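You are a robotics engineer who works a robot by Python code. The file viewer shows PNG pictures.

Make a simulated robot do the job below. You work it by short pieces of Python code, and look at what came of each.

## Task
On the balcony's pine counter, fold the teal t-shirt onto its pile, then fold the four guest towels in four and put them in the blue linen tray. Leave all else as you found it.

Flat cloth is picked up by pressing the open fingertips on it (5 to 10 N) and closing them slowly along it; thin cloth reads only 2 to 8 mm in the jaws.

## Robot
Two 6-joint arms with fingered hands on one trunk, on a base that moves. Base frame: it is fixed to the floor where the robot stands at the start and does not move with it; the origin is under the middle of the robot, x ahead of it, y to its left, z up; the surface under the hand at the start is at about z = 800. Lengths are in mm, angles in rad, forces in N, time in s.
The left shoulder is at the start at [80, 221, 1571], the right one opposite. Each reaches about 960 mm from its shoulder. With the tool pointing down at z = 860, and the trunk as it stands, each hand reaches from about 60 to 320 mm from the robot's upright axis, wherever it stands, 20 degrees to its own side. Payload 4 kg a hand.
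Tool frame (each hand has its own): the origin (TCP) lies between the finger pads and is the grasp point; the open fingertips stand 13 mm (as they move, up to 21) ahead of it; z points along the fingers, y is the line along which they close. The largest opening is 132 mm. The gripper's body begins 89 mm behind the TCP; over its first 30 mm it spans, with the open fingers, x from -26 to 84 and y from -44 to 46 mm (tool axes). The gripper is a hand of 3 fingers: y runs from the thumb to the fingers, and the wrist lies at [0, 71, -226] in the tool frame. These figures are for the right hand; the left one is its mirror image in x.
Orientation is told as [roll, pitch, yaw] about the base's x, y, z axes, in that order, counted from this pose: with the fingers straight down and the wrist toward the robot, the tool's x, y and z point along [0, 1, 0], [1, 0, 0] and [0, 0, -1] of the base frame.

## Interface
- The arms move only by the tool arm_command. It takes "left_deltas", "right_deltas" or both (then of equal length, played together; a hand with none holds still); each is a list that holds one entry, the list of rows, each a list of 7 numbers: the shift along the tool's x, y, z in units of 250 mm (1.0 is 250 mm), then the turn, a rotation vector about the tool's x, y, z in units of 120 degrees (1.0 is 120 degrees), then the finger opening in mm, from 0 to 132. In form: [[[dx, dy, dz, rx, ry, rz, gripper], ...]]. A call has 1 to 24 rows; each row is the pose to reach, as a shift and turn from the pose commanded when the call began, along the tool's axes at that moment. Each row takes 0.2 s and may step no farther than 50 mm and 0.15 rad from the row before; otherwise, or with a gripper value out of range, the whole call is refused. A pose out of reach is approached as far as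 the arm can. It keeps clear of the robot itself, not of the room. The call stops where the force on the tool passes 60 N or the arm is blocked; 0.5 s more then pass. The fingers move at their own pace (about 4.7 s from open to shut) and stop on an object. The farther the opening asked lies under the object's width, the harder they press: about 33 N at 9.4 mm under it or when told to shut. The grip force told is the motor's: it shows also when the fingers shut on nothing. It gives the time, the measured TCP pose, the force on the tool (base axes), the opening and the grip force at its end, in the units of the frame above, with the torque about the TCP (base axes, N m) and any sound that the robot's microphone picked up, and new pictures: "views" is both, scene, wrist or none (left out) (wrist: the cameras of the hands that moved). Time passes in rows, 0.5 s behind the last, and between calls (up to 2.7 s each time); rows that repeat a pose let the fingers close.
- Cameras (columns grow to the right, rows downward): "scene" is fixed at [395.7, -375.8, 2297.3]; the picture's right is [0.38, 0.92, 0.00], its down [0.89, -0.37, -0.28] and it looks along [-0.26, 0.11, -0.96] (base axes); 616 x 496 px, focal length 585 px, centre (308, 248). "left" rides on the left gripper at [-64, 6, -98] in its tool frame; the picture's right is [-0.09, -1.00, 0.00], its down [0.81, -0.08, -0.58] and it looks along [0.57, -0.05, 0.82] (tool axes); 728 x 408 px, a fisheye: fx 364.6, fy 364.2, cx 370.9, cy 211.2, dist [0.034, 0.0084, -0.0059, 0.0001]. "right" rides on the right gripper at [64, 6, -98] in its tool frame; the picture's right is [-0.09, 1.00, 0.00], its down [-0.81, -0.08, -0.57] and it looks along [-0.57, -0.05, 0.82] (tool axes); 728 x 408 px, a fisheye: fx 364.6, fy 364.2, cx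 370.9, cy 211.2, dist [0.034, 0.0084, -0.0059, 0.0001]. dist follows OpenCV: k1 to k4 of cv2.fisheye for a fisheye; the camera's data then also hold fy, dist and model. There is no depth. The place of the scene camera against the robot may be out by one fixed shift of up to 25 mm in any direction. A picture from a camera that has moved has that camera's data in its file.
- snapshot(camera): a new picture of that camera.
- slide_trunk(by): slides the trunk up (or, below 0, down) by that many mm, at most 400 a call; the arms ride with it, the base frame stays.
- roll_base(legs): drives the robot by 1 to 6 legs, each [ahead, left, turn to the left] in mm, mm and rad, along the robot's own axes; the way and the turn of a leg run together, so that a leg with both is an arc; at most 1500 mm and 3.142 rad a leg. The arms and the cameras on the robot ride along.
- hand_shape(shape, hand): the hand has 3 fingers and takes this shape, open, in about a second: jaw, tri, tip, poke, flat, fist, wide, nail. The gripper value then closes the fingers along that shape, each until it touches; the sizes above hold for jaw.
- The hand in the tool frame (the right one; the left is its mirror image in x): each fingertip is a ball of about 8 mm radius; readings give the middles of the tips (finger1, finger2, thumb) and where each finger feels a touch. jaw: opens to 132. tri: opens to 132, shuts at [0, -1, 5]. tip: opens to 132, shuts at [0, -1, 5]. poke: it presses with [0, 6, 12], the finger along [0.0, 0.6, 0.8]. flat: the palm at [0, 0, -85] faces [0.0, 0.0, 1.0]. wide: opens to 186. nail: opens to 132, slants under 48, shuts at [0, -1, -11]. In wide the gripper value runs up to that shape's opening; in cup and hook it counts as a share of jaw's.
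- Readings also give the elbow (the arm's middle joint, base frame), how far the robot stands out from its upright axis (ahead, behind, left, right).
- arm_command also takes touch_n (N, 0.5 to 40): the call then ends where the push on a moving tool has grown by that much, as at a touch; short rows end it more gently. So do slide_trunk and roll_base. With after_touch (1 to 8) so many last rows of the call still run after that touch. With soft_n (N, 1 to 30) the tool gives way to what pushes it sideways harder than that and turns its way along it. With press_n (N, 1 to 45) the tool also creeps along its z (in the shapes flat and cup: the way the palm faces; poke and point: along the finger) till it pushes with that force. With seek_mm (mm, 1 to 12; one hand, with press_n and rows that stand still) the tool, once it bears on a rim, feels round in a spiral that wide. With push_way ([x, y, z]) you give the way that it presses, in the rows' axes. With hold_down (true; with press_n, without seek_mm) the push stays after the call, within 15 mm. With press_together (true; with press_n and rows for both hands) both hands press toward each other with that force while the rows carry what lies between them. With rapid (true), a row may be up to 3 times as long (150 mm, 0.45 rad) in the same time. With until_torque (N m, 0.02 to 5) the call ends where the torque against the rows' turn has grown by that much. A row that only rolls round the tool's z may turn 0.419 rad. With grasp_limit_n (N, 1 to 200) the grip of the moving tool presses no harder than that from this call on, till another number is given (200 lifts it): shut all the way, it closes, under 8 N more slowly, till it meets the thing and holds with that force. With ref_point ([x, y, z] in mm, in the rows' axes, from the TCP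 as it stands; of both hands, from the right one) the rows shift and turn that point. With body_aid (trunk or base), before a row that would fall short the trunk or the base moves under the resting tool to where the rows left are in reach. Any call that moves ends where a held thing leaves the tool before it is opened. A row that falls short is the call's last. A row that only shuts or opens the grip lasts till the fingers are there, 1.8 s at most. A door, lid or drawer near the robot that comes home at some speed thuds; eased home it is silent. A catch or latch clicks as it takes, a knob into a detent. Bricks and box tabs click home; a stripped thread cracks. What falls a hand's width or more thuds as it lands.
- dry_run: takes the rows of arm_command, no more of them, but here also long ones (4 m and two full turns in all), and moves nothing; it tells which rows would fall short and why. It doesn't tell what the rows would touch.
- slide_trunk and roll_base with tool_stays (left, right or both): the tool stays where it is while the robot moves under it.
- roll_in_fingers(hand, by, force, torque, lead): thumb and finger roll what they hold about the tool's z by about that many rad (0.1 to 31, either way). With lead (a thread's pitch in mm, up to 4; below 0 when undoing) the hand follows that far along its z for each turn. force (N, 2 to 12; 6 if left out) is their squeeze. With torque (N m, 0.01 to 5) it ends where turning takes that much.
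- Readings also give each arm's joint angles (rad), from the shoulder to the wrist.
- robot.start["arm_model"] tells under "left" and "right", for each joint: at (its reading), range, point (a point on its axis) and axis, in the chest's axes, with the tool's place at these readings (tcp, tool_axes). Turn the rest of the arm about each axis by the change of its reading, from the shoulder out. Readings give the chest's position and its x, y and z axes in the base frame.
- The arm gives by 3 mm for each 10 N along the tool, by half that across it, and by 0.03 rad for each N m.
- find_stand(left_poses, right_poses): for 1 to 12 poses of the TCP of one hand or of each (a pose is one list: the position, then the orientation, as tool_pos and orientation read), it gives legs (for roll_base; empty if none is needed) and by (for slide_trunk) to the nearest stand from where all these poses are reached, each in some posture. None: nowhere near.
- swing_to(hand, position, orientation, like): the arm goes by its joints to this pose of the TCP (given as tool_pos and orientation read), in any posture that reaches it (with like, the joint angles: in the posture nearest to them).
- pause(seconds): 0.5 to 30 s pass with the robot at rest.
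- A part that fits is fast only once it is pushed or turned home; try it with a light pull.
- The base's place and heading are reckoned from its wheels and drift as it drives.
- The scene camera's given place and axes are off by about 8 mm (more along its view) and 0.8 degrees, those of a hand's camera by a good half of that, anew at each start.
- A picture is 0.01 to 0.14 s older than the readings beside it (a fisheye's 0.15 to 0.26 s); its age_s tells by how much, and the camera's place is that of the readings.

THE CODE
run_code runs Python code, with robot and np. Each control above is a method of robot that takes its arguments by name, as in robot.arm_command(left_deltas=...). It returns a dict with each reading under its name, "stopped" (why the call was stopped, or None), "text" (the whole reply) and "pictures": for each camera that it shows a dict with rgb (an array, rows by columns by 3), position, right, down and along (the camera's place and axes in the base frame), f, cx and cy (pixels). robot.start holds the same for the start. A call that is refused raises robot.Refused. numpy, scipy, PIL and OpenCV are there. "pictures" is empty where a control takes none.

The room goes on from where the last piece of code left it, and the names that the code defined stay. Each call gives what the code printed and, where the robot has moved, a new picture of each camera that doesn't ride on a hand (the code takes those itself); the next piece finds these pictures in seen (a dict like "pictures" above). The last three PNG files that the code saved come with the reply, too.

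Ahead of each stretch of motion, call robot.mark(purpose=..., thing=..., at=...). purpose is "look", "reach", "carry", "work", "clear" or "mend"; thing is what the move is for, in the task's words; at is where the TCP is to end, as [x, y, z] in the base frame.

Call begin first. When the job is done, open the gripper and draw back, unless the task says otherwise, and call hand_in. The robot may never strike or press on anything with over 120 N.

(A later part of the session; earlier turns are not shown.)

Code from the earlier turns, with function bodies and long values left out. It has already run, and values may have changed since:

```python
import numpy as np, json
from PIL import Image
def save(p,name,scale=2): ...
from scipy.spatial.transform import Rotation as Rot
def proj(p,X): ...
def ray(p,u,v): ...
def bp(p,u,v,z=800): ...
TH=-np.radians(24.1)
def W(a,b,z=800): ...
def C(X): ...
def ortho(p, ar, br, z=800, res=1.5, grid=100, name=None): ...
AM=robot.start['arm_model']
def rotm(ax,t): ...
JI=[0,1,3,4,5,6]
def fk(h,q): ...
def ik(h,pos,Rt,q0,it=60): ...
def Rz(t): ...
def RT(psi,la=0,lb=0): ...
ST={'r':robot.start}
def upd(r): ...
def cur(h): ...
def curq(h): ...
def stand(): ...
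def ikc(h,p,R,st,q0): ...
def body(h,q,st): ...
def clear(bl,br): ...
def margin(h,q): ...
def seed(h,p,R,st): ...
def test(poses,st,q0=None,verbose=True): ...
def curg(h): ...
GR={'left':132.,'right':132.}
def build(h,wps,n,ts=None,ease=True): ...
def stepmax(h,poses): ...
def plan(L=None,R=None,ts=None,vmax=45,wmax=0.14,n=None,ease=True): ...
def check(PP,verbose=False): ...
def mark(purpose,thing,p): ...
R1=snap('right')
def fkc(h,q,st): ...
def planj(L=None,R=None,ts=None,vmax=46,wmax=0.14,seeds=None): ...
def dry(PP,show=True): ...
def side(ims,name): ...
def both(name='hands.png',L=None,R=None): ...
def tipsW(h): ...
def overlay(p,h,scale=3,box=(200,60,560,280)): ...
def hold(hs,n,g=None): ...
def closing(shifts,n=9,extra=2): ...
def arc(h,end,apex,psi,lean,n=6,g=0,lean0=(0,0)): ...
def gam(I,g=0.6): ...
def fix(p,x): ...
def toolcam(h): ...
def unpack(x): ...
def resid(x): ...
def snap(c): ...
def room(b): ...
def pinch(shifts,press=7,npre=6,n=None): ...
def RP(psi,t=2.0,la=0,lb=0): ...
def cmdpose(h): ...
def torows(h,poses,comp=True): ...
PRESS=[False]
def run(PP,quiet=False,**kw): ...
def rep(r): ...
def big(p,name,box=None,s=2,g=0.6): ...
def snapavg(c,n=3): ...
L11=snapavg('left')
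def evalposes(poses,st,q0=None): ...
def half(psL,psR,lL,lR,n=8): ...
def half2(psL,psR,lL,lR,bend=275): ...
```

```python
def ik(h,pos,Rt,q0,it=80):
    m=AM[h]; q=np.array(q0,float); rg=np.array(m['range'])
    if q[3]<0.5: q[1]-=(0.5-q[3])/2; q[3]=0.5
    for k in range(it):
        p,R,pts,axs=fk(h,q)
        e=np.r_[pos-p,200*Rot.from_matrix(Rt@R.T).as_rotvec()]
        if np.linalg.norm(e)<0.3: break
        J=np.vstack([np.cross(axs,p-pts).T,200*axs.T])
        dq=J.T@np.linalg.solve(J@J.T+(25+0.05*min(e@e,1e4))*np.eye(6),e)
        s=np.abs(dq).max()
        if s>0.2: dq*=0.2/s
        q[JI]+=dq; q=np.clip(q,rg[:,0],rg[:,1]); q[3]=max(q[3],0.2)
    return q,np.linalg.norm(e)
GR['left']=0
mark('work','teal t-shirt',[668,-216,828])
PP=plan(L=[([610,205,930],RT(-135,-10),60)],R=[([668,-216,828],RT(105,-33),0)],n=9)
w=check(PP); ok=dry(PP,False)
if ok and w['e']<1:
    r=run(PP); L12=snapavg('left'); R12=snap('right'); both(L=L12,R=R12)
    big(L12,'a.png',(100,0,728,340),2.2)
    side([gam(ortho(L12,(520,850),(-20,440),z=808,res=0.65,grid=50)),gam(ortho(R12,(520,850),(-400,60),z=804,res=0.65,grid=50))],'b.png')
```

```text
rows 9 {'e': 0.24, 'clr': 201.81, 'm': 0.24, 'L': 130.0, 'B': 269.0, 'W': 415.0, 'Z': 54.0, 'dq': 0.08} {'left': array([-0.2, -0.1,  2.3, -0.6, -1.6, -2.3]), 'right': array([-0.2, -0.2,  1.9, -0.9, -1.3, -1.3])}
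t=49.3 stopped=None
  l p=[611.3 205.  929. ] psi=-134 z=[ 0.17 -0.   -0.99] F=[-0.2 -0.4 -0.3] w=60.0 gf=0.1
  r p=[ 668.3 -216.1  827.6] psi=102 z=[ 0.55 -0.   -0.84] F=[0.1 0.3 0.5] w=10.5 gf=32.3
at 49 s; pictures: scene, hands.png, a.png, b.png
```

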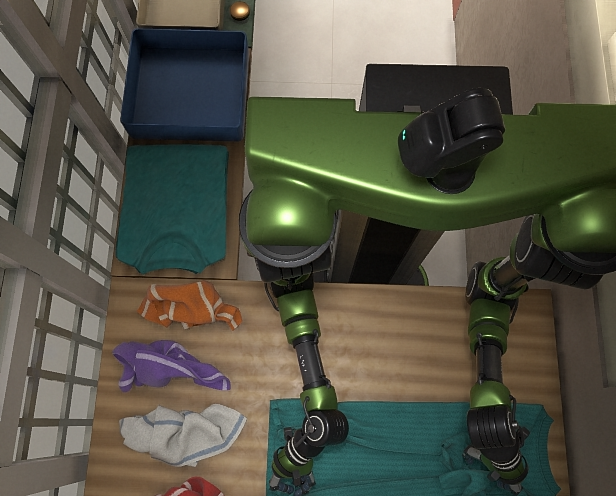

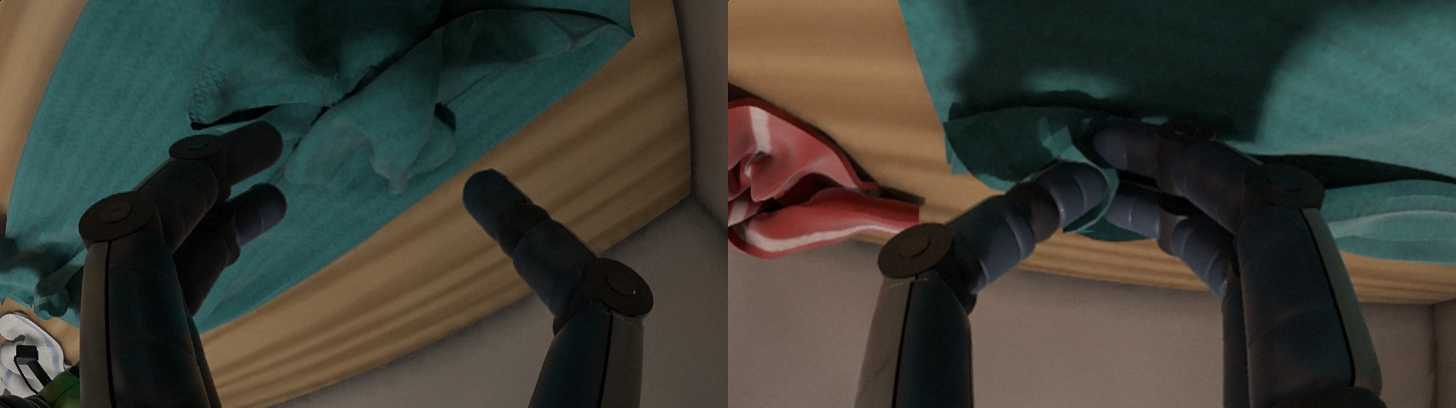

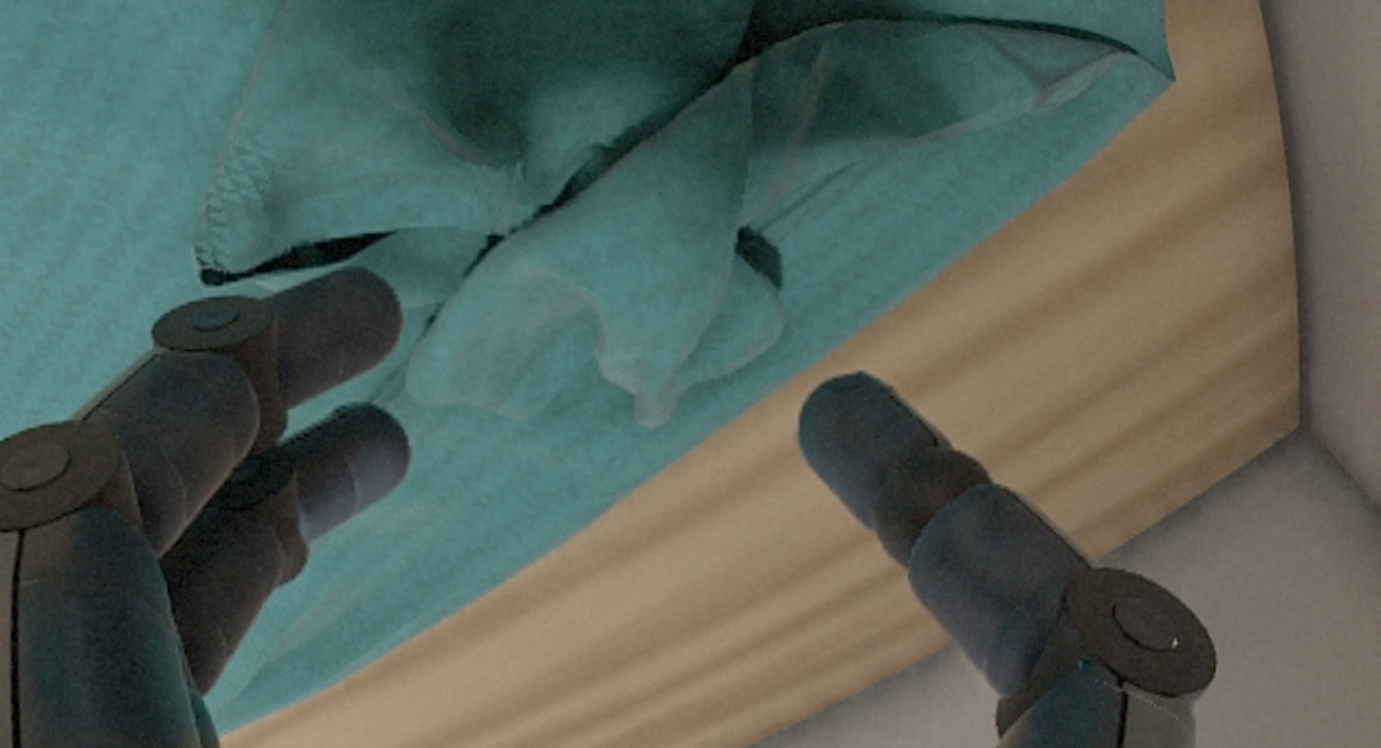

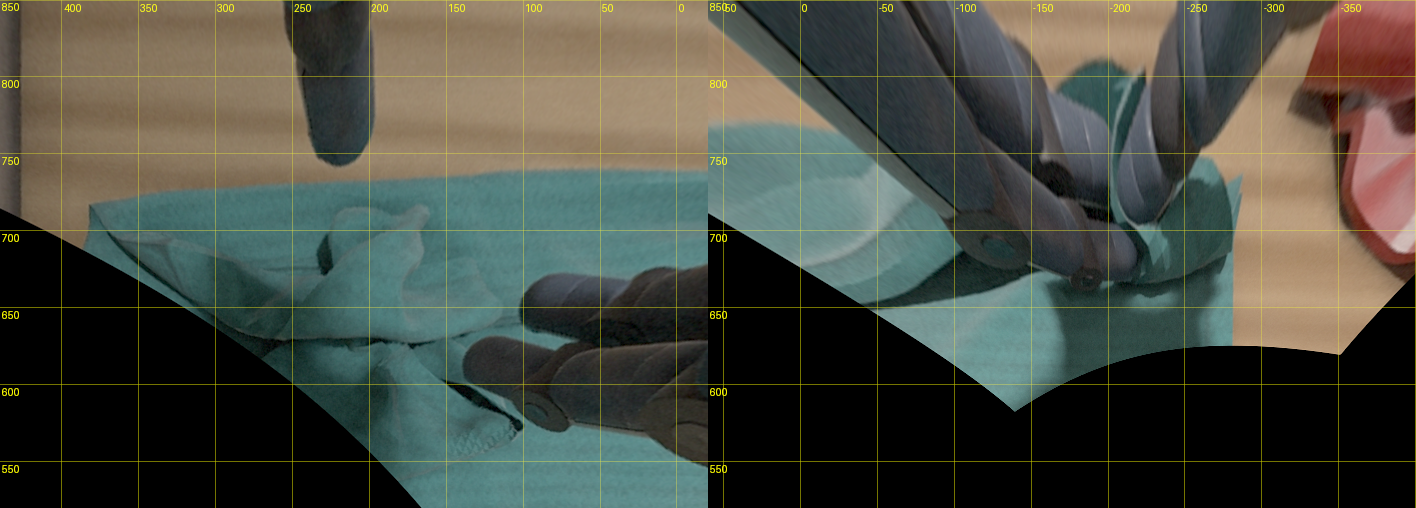

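```python
def goto(a,b,hd):
    r=ST['r']; x,y,th=r['robot x, y, heading']; tgt=W(a,b,0)[:2]-np.array([x,y]); dth=np.radians(hd)+TH-th
    # a leg with a turn is an arc: the chord is the way turned by half of the turn
    k=1 if abs(dth)<1e-3 else (dth/2)/np.sin(dth/2)
    v=Rz(-(th+dth/2))[:2,:2]@tgt*k
    return [float(v[0]),float(v[1]),float(dth)]
mark('clear','teal t-shirt',[650,-216,865])
pr,Rr=cur('right')
PP=plan(R=[(pr+[-10,0,-3],Rr,55),([648,-216,865],RT(105,-25),55)],ts=[6,10],n=10,ease=False)
r=run(PP)
mark('reach','teal t-shirt',[505,-250,820])
r=upd(robot.slide_trunk(by=85)); 
leg=goto(152,60,-27); print(leg)
r=upd(robot.roll_base(legs=[leg])); rep(r); print(stand())
L13,R13=both()
gam(ortho(snapavg('scene'),(420,720),(-350,480),z=803,res=0.6,grid=50),0.75).save('a.png')
gam(ortho(L13,(450,850),(-380,300),z=806,res=0.6,grid=50)).save('b.png')
```

```text
t=51.7 stopped=None
  l p=[611.4 205.  928.9] psi=-134 z=[ 0.17 -0.   -0.98] F=[-0.2 -0.1  0.1] w=60.0 gf=0.0
  r p=[ 647.8 -215.4  864.9] psi=104 z=[ 0.42  0.   -0.91] F=[0.  0.2 0. ] w=55.8 gf=0.1 
[-19.79262331163755, 56.41465355052004, -0.46486324776910243]
t=55.4 stopped=None
  l p=[ 647.9   41.6 1014.3] psi=-161 z=[ 0.15 -0.08 -0.99] F=[-0.7 -0.8 -0.2] w=60.0 gf=0.0
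  r p=[ 493.9 -351.5  950.3] psi=77 z=[ 0.38 -0.19 -0.91] F=[-0.2  0.6  0.9] w=55.8 gf=0.0 
(np.float64(152.5150316606536), np.float64(59.4593568544921), np.float64(-26.377581751025524), np.float64(1453.2))
at 55 s; pictures: scene, hands.png, a.png, b.png
```

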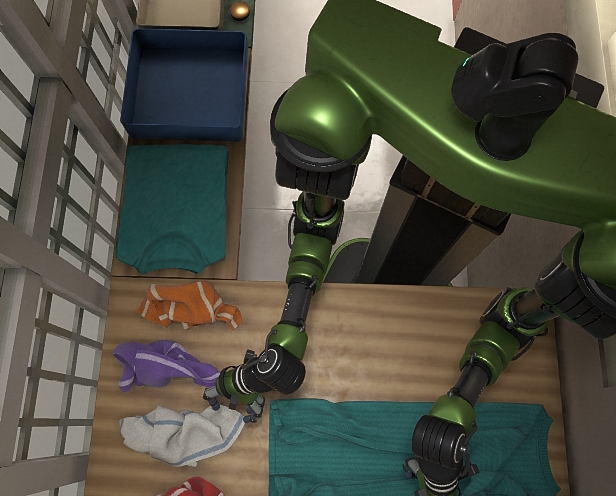

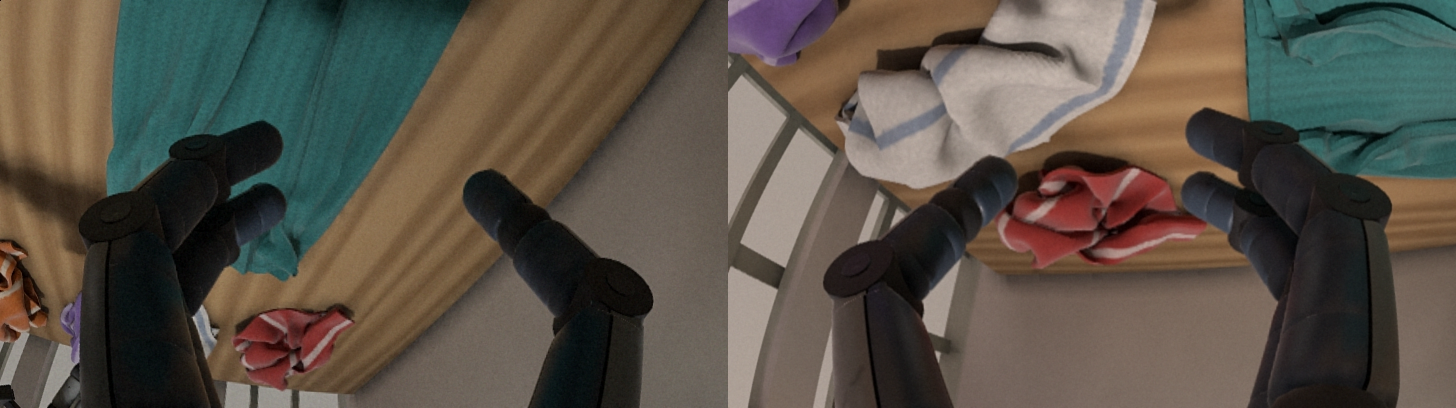

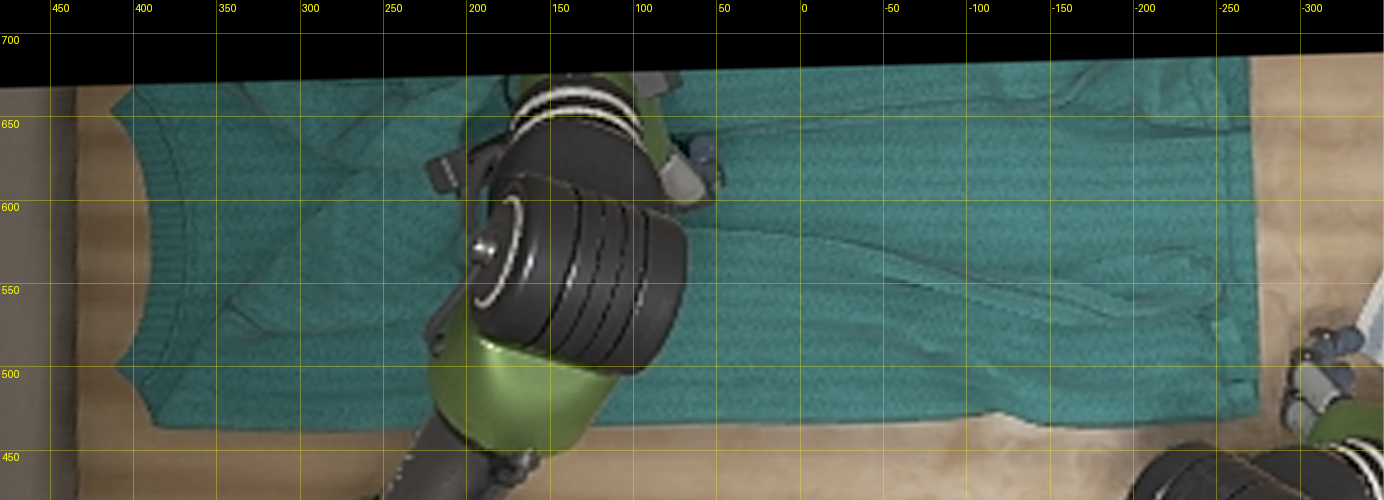

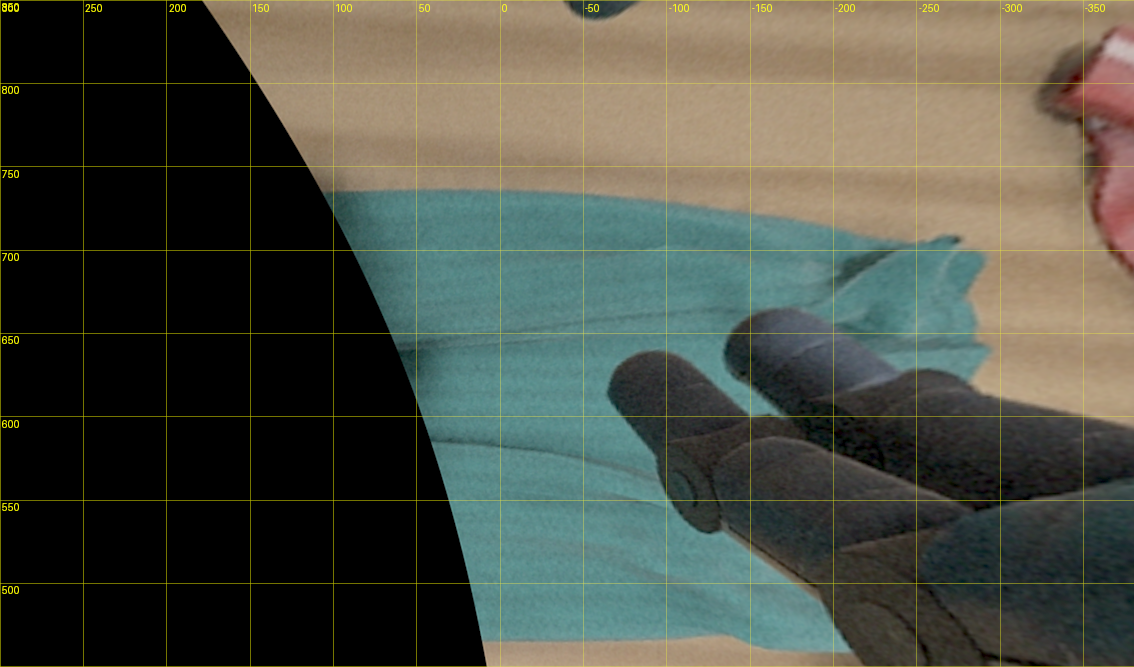

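```python
def body(h,q,st):
    Rb=Rz(np.radians(st[2])); c=np.array([st[0],st[1],st[3]])
    p,R,pts,axs=fk(h,q); p=Rb@p+c; R=Rb@R; pts=pts@Rb.T+c
    sx=1 if h=='right' else -1
    segs=[(pts[1],pts[2],55),(pts[2],pts[3],55),(pts[3],pts[4],40),(pts[4],pts[4],58),(pts[4],pts[5],42),(pts[5],p+R@[0,0,-115],43),(p+R@[0,0,-60],p+R@[0,0,-15],22),(p+R@[sx*64,6,-105],p+R@[sx*64,6,-105],22),
          (p+R@[0,45,-100],p+R@[0,50,-45],20),(p+R@[0,-45,-100],p+R@[0,-50,-45],15)]
    return [(a+(b-a)*t,r) for a,b,r in segs for t in np.linspace(0,1,7)]
PP=planj(L=[([675,-70,965],RT(-166,-3),58),([683,-240,880],RT(-170),58)],R=[([490,-330,935],RT(-15,-32),58),([497,-245,880],RT(-112),58)],seeds={'right':[[0,0,0,2,0,-1.9,0],[0,0,0,2,0.7,-1.7,1.6]]})
w=check(PP); ok=dry(PP)
```

```text
unreachable wp right 0 38
left path [(651, 33, 1012), (657, 11, 1004), (666, -21, 989), (674, -64, 968), (682, -116, 943), (688, -170, 917), (687, -214, 894)] minz 880
right path [(491, -350, 944), (490, -345, 939), (498, -343, 942), (512, -344, 944), (522, -340, 934), (515, -321, 911), (504, -283, 890)] minz 880
rows 29 {'e': 0.3, 'clr': 36.86, 'm': 0.0, 'L': 151.0, 'B': 220.0, 'W': 292.0, 'Z': 152.0, 'dq': 0.15} {'left': array([-0.6,  0.5,  1.1, -0.7, -1.3, -1.9]), 'right': array([-0.1, -0. ,  1.8,  0.7, -1.7,  1.7])}
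dry: right hand would fall short: row 22, 23, 24 (row 22: joint 5 at its end (1 is at the shoulder); short by 23.0 mm and 5.707 rad; another posture of the arm reaches the last pose; with body_aid the robot looks for a place from which the rows are in reach)
left fingertips at the last pose, as now bent (base frame): [[492.0, -477.0, 875.0], [486.0, -501.0, 875.0], [564.0, -508.0, 876.0]]
right fingertips at the last pose, as now bent (base frame): [[336.0, -460.0, 874.0], [320.0, -443.0, 875.0], [381.0, -401.0, 876.0]]
at 55 s; pictures: scene
```

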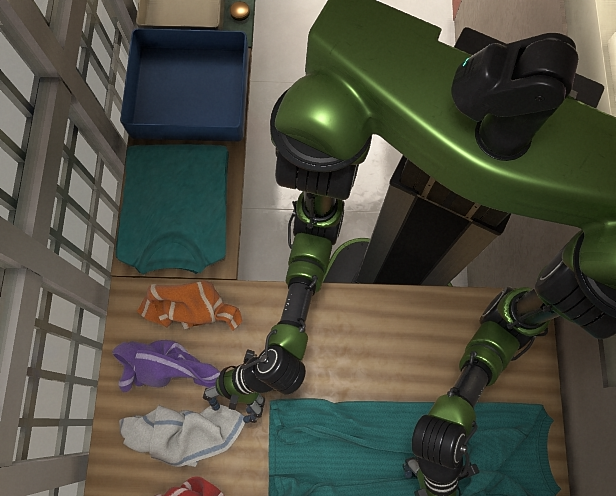

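```python
def torows(h,poses,comp=True):
    p0,R_=cmdpose(h) if (comp and not PRESS[0]) else cur(h); rows=[]; prev=np.zeros(3)
    for p,R,g in poses:
        v=Rot.from_matrix(R_.T@R).as_rotvec(); n=np.linalg.norm(v)
        if n>1e-6:
            v2=v*(n-2*np.pi)/n
            if np.linalg.norm(v2-prev)<np.linalg.norm(v-prev): v=v2
        prev=v
        rows.append([*map(float,R_.T@(p-p0)/250),*map(float,v/np.radians(120)),float(g)])
    return rows
PP=planj(L=[([683,-240,880],RT(-170),58)],R=[([497,-245,880],RT(-112),58)],seeds={'right':[[0,0,0,2,0.7,-1.7,1.6]]})
w=check(PP); ok=dry(PP)
```

```text
left path [(654, 30, 1006), (670, -4, 985), (685, -48, 959), (696, -101, 932), (699, -153, 909), (695, -195, 894), (688, -225, 884)] minz 880
right path [(507, -344, 947), (540, -329, 945), (568, -325, 946), (577, -332, 937), (561, -328, 911), (534, -302, 887), (509, -267, 879)] minz 879
rows 35 {'e': 0.21, 'clr': 36.91, 'm': 0.29, 'L': 152.0, 'B': 211.0, 'W': 297.0, 'Z': 147.0, 'dq': 0.12} {'left': array([-0.6,  0.5,  1.1, -0.7, -1.3, -1.9]), 'right': array([-0.1, -0. ,  1.8,  0.7, -1.7,  1.7])}
dry: every row is in reach
left fingertips at the last pose, as now bent (base frame): [[492.0, -477.0, 875.0], [486.0, -501.0, 875.0], [564.0, -508.0, 876.0]]
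right fingertips at the last pose, as now bent (base frame): [[336.0, -460.0, 874.0], [320.0, -443.0, 875.0], [381.0, -401.0, 876.0]]
at 55 s; pictures: scene
```

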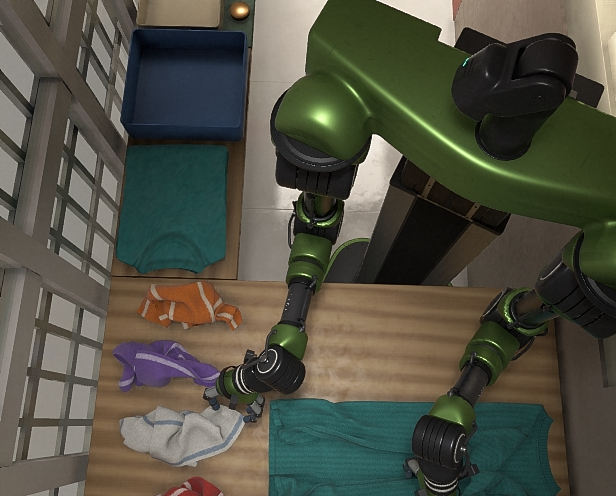

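```python
PP=planj(L=[([683,-240,880],RT(-170),58)],R=[([497,-245,880],RT(-112),58)],seeds={'right':[[0,0,0,2,0.7,-1.7,1.6]]},wmax=0.205)
w=check(PP)
if dry(PP,False):
    r=run(PP,rapid=True); L14,R14=both(); print(r['left_fingertips'],r['right_fingertips'])
    side([gam(ortho(L14,(550,800),(-380,-130),z=806,res=0.4,grid=50)),gam(ortho(R14,(400,650),(-380,-130),z=806,res=0.4,grid=50))],'b.png')
```

```text
left path [(657, 24, 1003), (675, -18, 976), (692, -75, 945), (699, -137, 916), (696, -190, 896), (688, -226, 884)] minz 880
right path [(513, -341, 946), (551, -326, 946), (576, -328, 944), (568, -332, 920), (538, -307, 890), (509, -266, 879)] minz 879
rows 24 {'e': 0.29, 'clr': 36.88, 'm': 0.29, 'L': 153.0, 'B': 211.0, 'W': 298.0, 'Z': 147.0, 'dq': 0.17} {'left': array([-0.6,  0.5,  1.1, -0.7, -1.3, -1.9]), 'right': array([-0.1, -0. ,  1.8,  0.7, -1.7,  1.7])}
t=60.7 stopped=None
  l p=[ 683.8 -240.5  879.5] psi=-170 z=[-0. -0. -1.] F=[-0.3  0.2 -0.1] w=57.9 gf=0.1
  r p=[ 496.9 -245.2  880.1] psi=-112 z=[ 0. -0. -1.] F=[ 0.  -0.3  0.2] w=57.6 gf=0.1 
[[-12.2, 37.6, 4.8], [12.6, 37.8, 6.3], [0.4, -37.4, 3.4]] [[11.8, 38.6, 5.0], [-12.5, 37.3, 4.8], [0.5, -36.8, 4.4]]
at 61 s; pictures: scene, hands.png, b.png
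```

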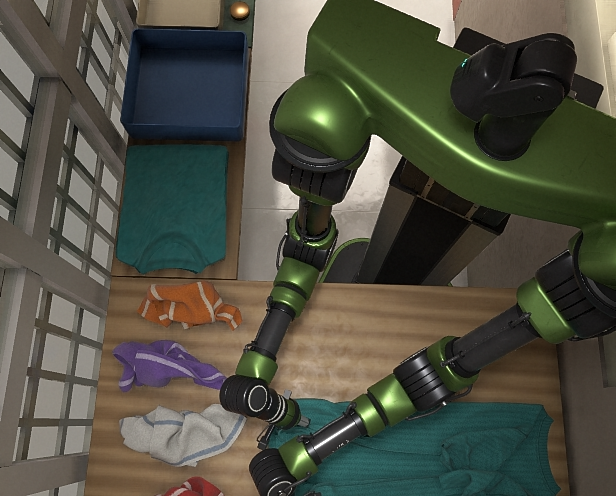

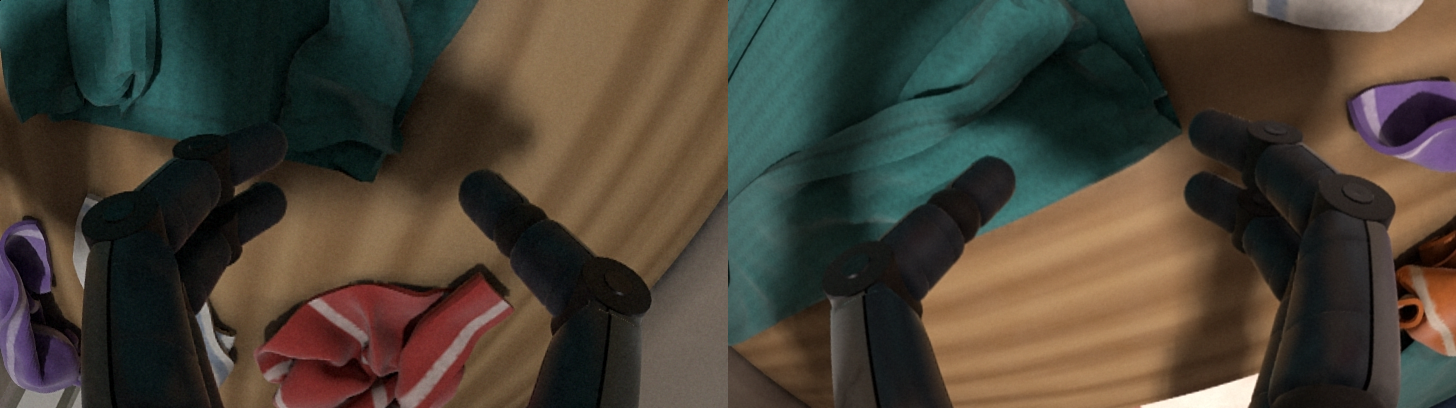

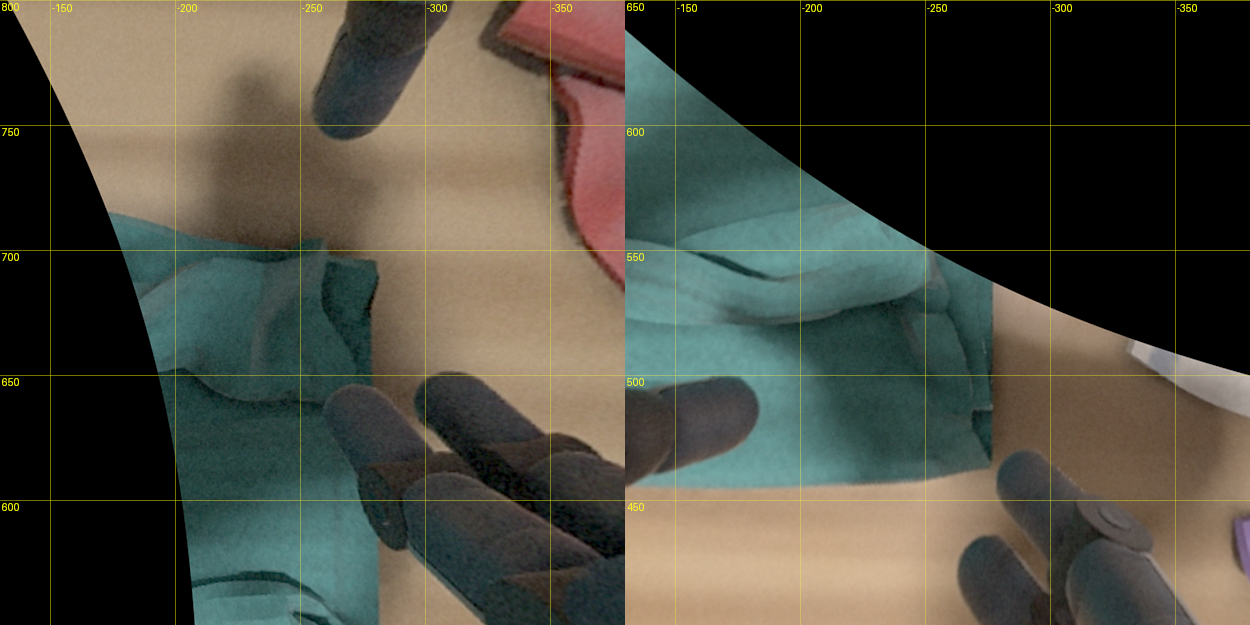

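```python
PP=plan(L=[([677,-248,824],RP(-170,4),54)],R=[([495,-235,826],RP(-112,0.5),58)],vmax=20)
w=check(PP)
if dry(PP,False):
    r=run(PP)
    r=run(hold(['left','right'],6),press_n=8); print(r['left_moment'],r['right_moment']); La,Ra=both('a.png')
    r=run(closing({'left':(-10,-2),'right':(6,18)},n=12),press_n=8); L15,R15=both()
```

```text
rows 4 {'e': 0.19, 'clr': 39.9, 'm': 0.32, 'L': 158.0, 'B': 225.0, 'W': 334.0, 'Z': 96.0, 'dq': 0.09} {'left': array([-0.5,  0.6,  0.8, -0.6, -1.2, -1.8]), 'right': array([-0.1, -0. ,  1.7,  0.7, -1.6,  1.6])}
t=62.1 stopped=None
  l p=[ 676.6 -247.3  824.4] psi=-170 z=[-0.06 -0.   -1.  ] F=[-0.3  0.4  0. ] w=54.6 gf=0.2
  r p=[ 494.8 -235.6  826.1] psi=-112 z=[-0.01 -0.01 -1.  ] F=[ 0.  -0.1  0.7] w=57.6 gf=0.0 
t=63.9 stopped=None
  l p=[ 676.7 -247.7  816.2] psi=-170 z=[-0.05 -0.01 -1.  ] F=[-0.8  2.1 10.6] w=53.4 gf=0.1
  r p=[ 494.5 -235.3  817.1] psi=-112 z=[-0. -0. -1.] F=[-0.7 -0.6  6.9] w=57.6 gf=0.0 {'left_touch': [None, None, [1.2, -39.4, 14.1]]}
[-0.02, -0.29, 0.06] [0.07, -0.12, -0.01]
t=67.0 stopped=None
  l p=[ 666.9 -250.1  813.1] psi=-170 z=[-0.06 -0.01 -1.  ] F=[2.  1.3 8.9] w=15.6 gf=33.0
  r p=[ 500.7 -217.7  813. ] psi=-112 z=[-0.   -0.01 -1.  ] F=[-0.1 -2.9  8.4] w=15.0 gf=33.6
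at 67 s; pictures: scene, a.png, hands.png
```

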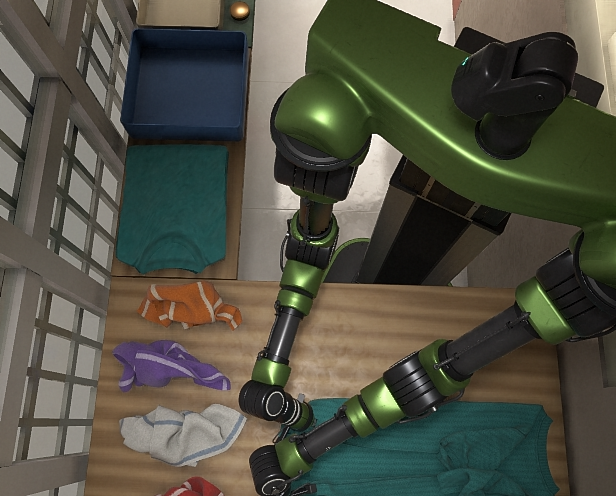

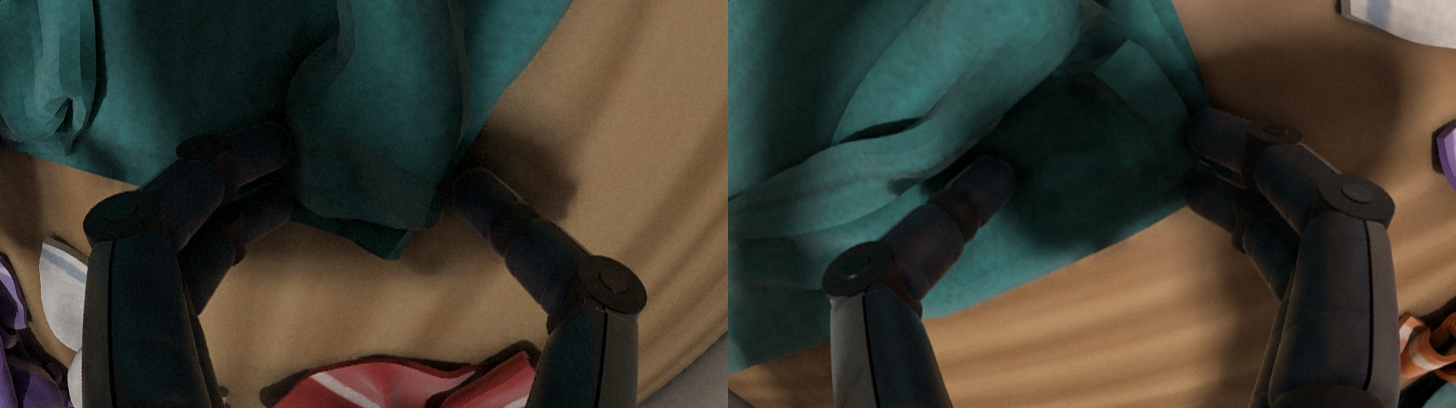

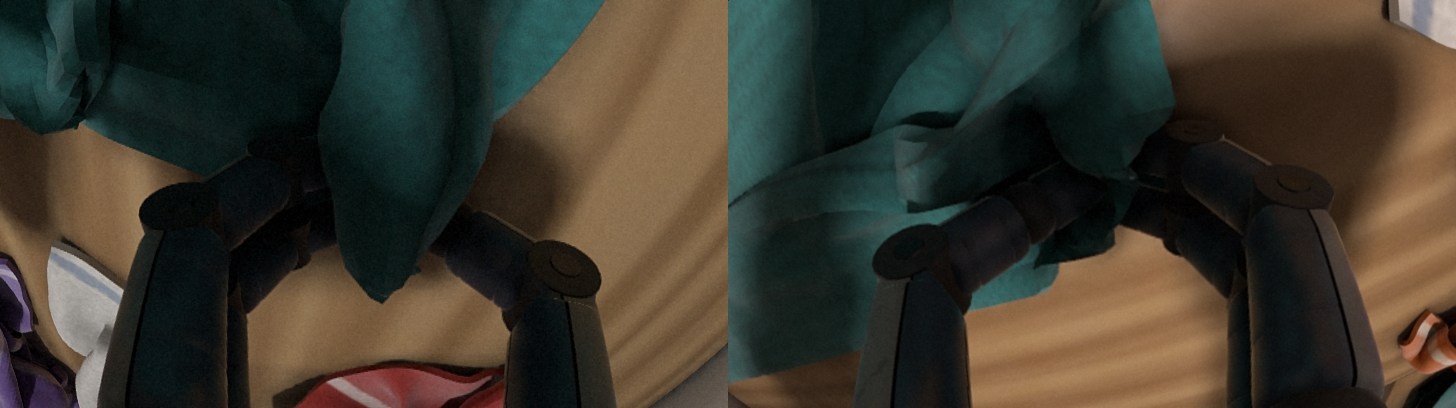

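```python
mark('work','teal t-shirt',[678,270,850])
PP=plan(L=[([668,-248,900],RT(-170),0),([670,-235,1000],RT(-167),0),([672,-185,1070],RT(-163),0)],
        R=[([500,-218,895],RT(-112,-5,-2),0),([499,-210,985],RT(-111,-11,-6),0),([499,-168,1040],RT(-109,-14,-12),0)],n=14)
w=check(PP)
if dry(PP,False):
    r=run(PP); L16,R16=both()
    gam(ortho(snapavg('scene'),(420,720),(-350,480),z=805,res=0.6,grid=50),0.75).save('a.png')
```

```text
rows 14 {'e': 0.27, 'clr': 22.62, 'm': 0.16, 'L': 158.0, 'B': 237.0, 'W': 343.0, 'Z': 96.0, 'dq': 0.09} {'left': array([-0.5,  0.5,  1.7, -0.7, -1.8, -2.2]), 'right': array([-0.1, -0.1,  2.2,  1. , -1.8,  1.9])}
t=70.6 stopped=None
  l p=[ 672.6 -183.1 1068.4] psi=-163 z=[-0. -0. -1.] F=[-0.3  0.5 -0.8] w=12.9 gf=33.4
  r p=[ 498.5 -168.8 1040. ] psi=-108 z=[ 0.24  0.21 -0.95] F=[ 0.2  0.4 -0.5] w=12.3 gf=33.5
at 71 s; pictures: scene, hands.png, a.png
```

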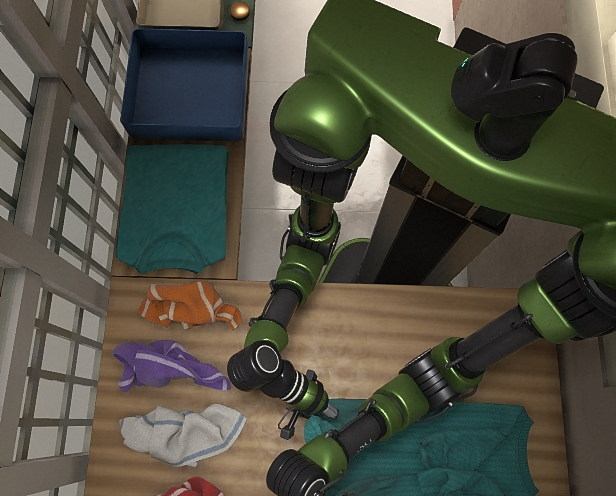

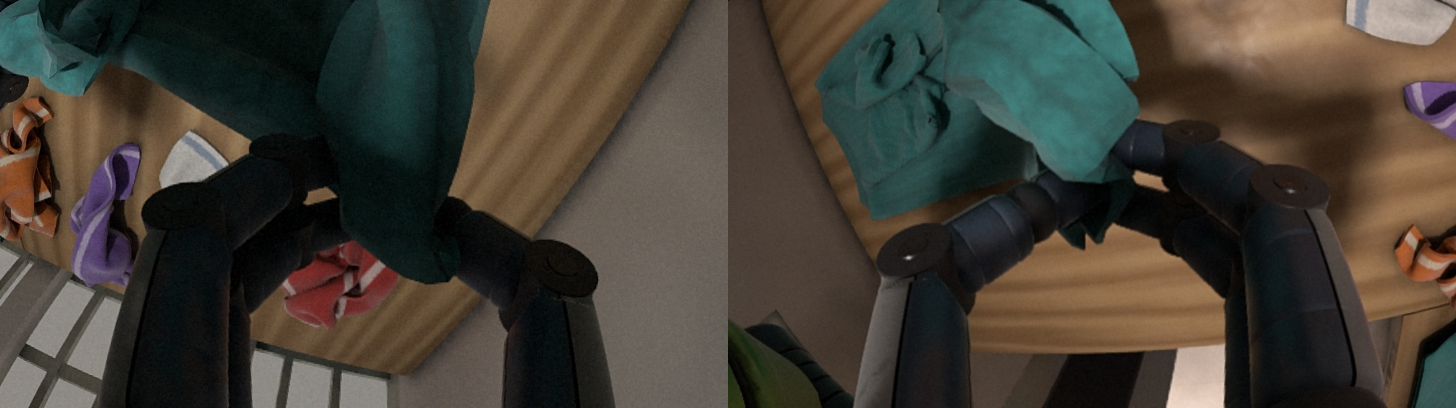

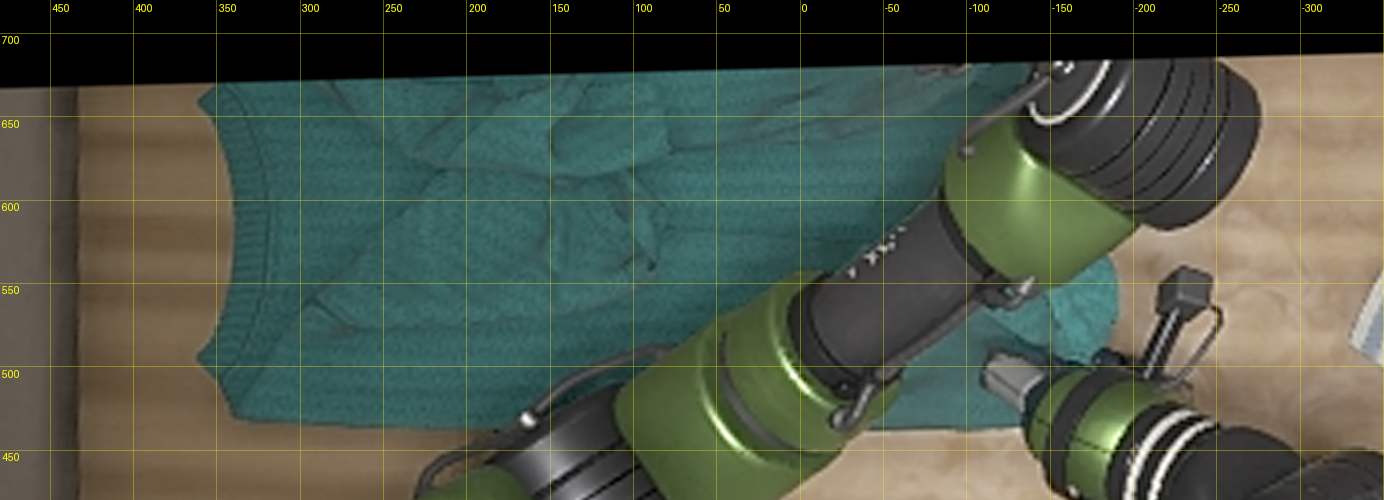

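```python
PP=plan(L=[([675,0,1072],RT(-157,0,3),0),([678,150,1030],RT(-152,2,8),0),([680,242,945],RT(-149,4,10),0),([680,283,842],RT(-147,5,10),0)],
        R=[([501,-10,1037],RT(-105,-12,-22),0),([503,125,995],RT(-101,-8,-31),0),([505,205,925],RT(-98,-4,-35),0),([505,243,842],RT(-96,0,-35),0)],ts=[185,340,465,575],n=22)
w=check(PP)
if dry(PP,False) and w['e']<1 and w['clr']>10:
    r=run(PP); L17,R17=both()
    gam(ortho(snapavg('scene'),(420,720),(-150,480),z=810,res=0.5,grid=50),0.75).save('a.png')
```

```text
rows 22 {'e': 0.24, 'clr': 13.36, 'm': 0.12, 'L': 63.0, 'B': 231.0, 'W': 371.0, 'Z': 93.0, 'dq': 0.11} {'left': array([ 0.7, -0.1,  1.8, -0.1, -1.2, -2.7]), 'right': array([-1. ,  0.2,  1.2,  1.4, -0.9,  1.6])}
t=76.1 stopped=None
  l p=[680.8 283.  841.5] psi=-148 z=[-0.09 -0.18 -0.98] F=[-0.5 -0.4  0.6] w=12.6 gf=33.2
  r p=[507.1 242.8 839.9] psi=-97 z=[ 0.01  0.57 -0.82] F=[0.7 0.6 0.5] w=11.4 gf=32.8
at 76 s; pictures: scene, hands.png, a.png
```

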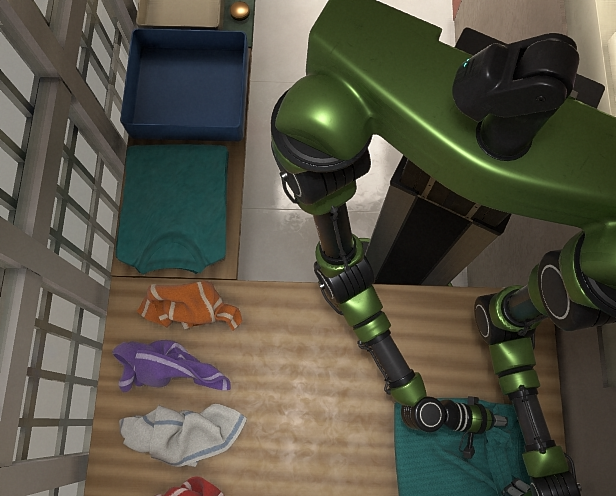

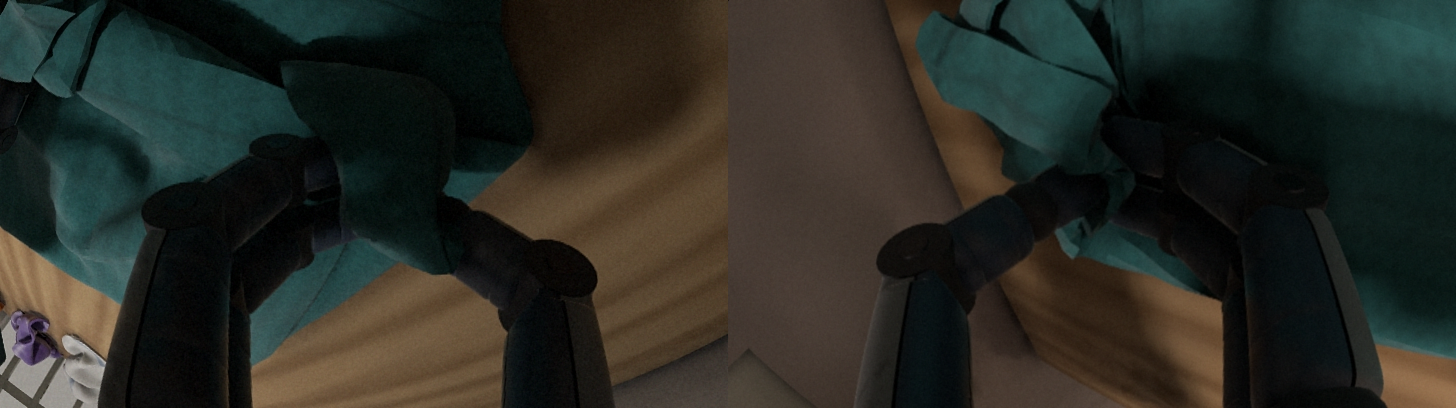

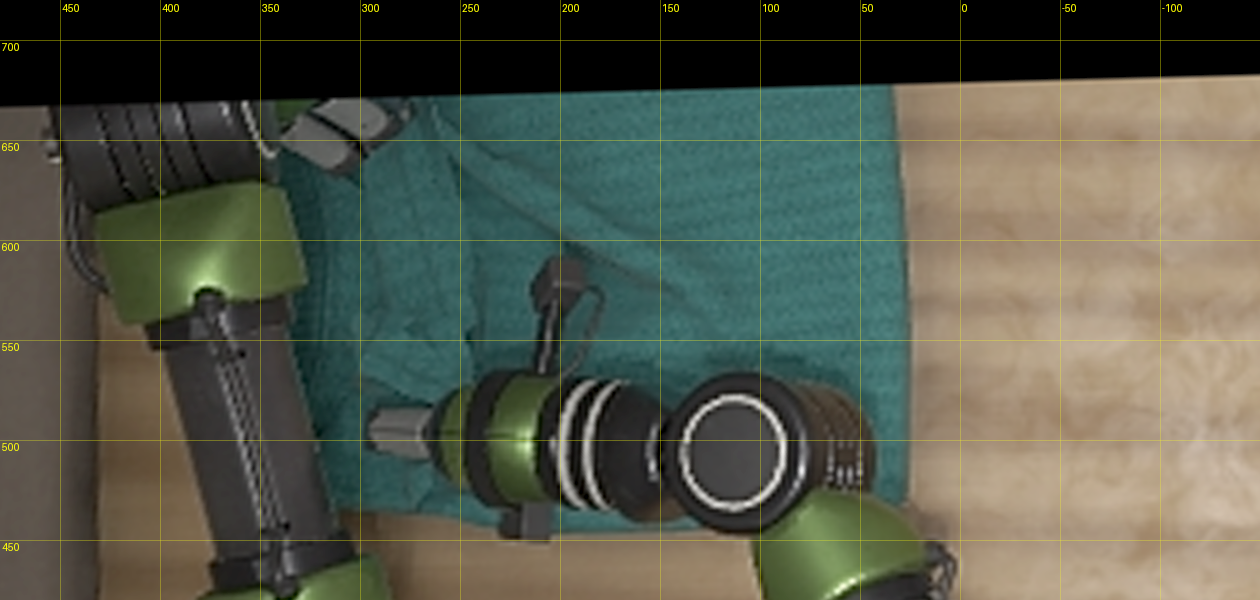

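```python
a=big(R1,None,(0,240,150,390),4); b=big(R14,None,(628,280,728,408),4.5); c=big(R16,None,(628,280,728,408),4.5)
side([a,b,c],'a.png')
Sg=snapavg('scene',5)
side([gam(ortho(Sg,(-280,220),(-760,-340),z=zz,res=0.7,grid=50),0.7) for zz in (800,840)],'b.png')
gam(ortho(Sg,(-680,-180),(-760,-340),z=800,res=0.7,grid=50),0.6).save('c.png')
```

```text
at 76 s; pictures: a.png, b.png, c.png
```

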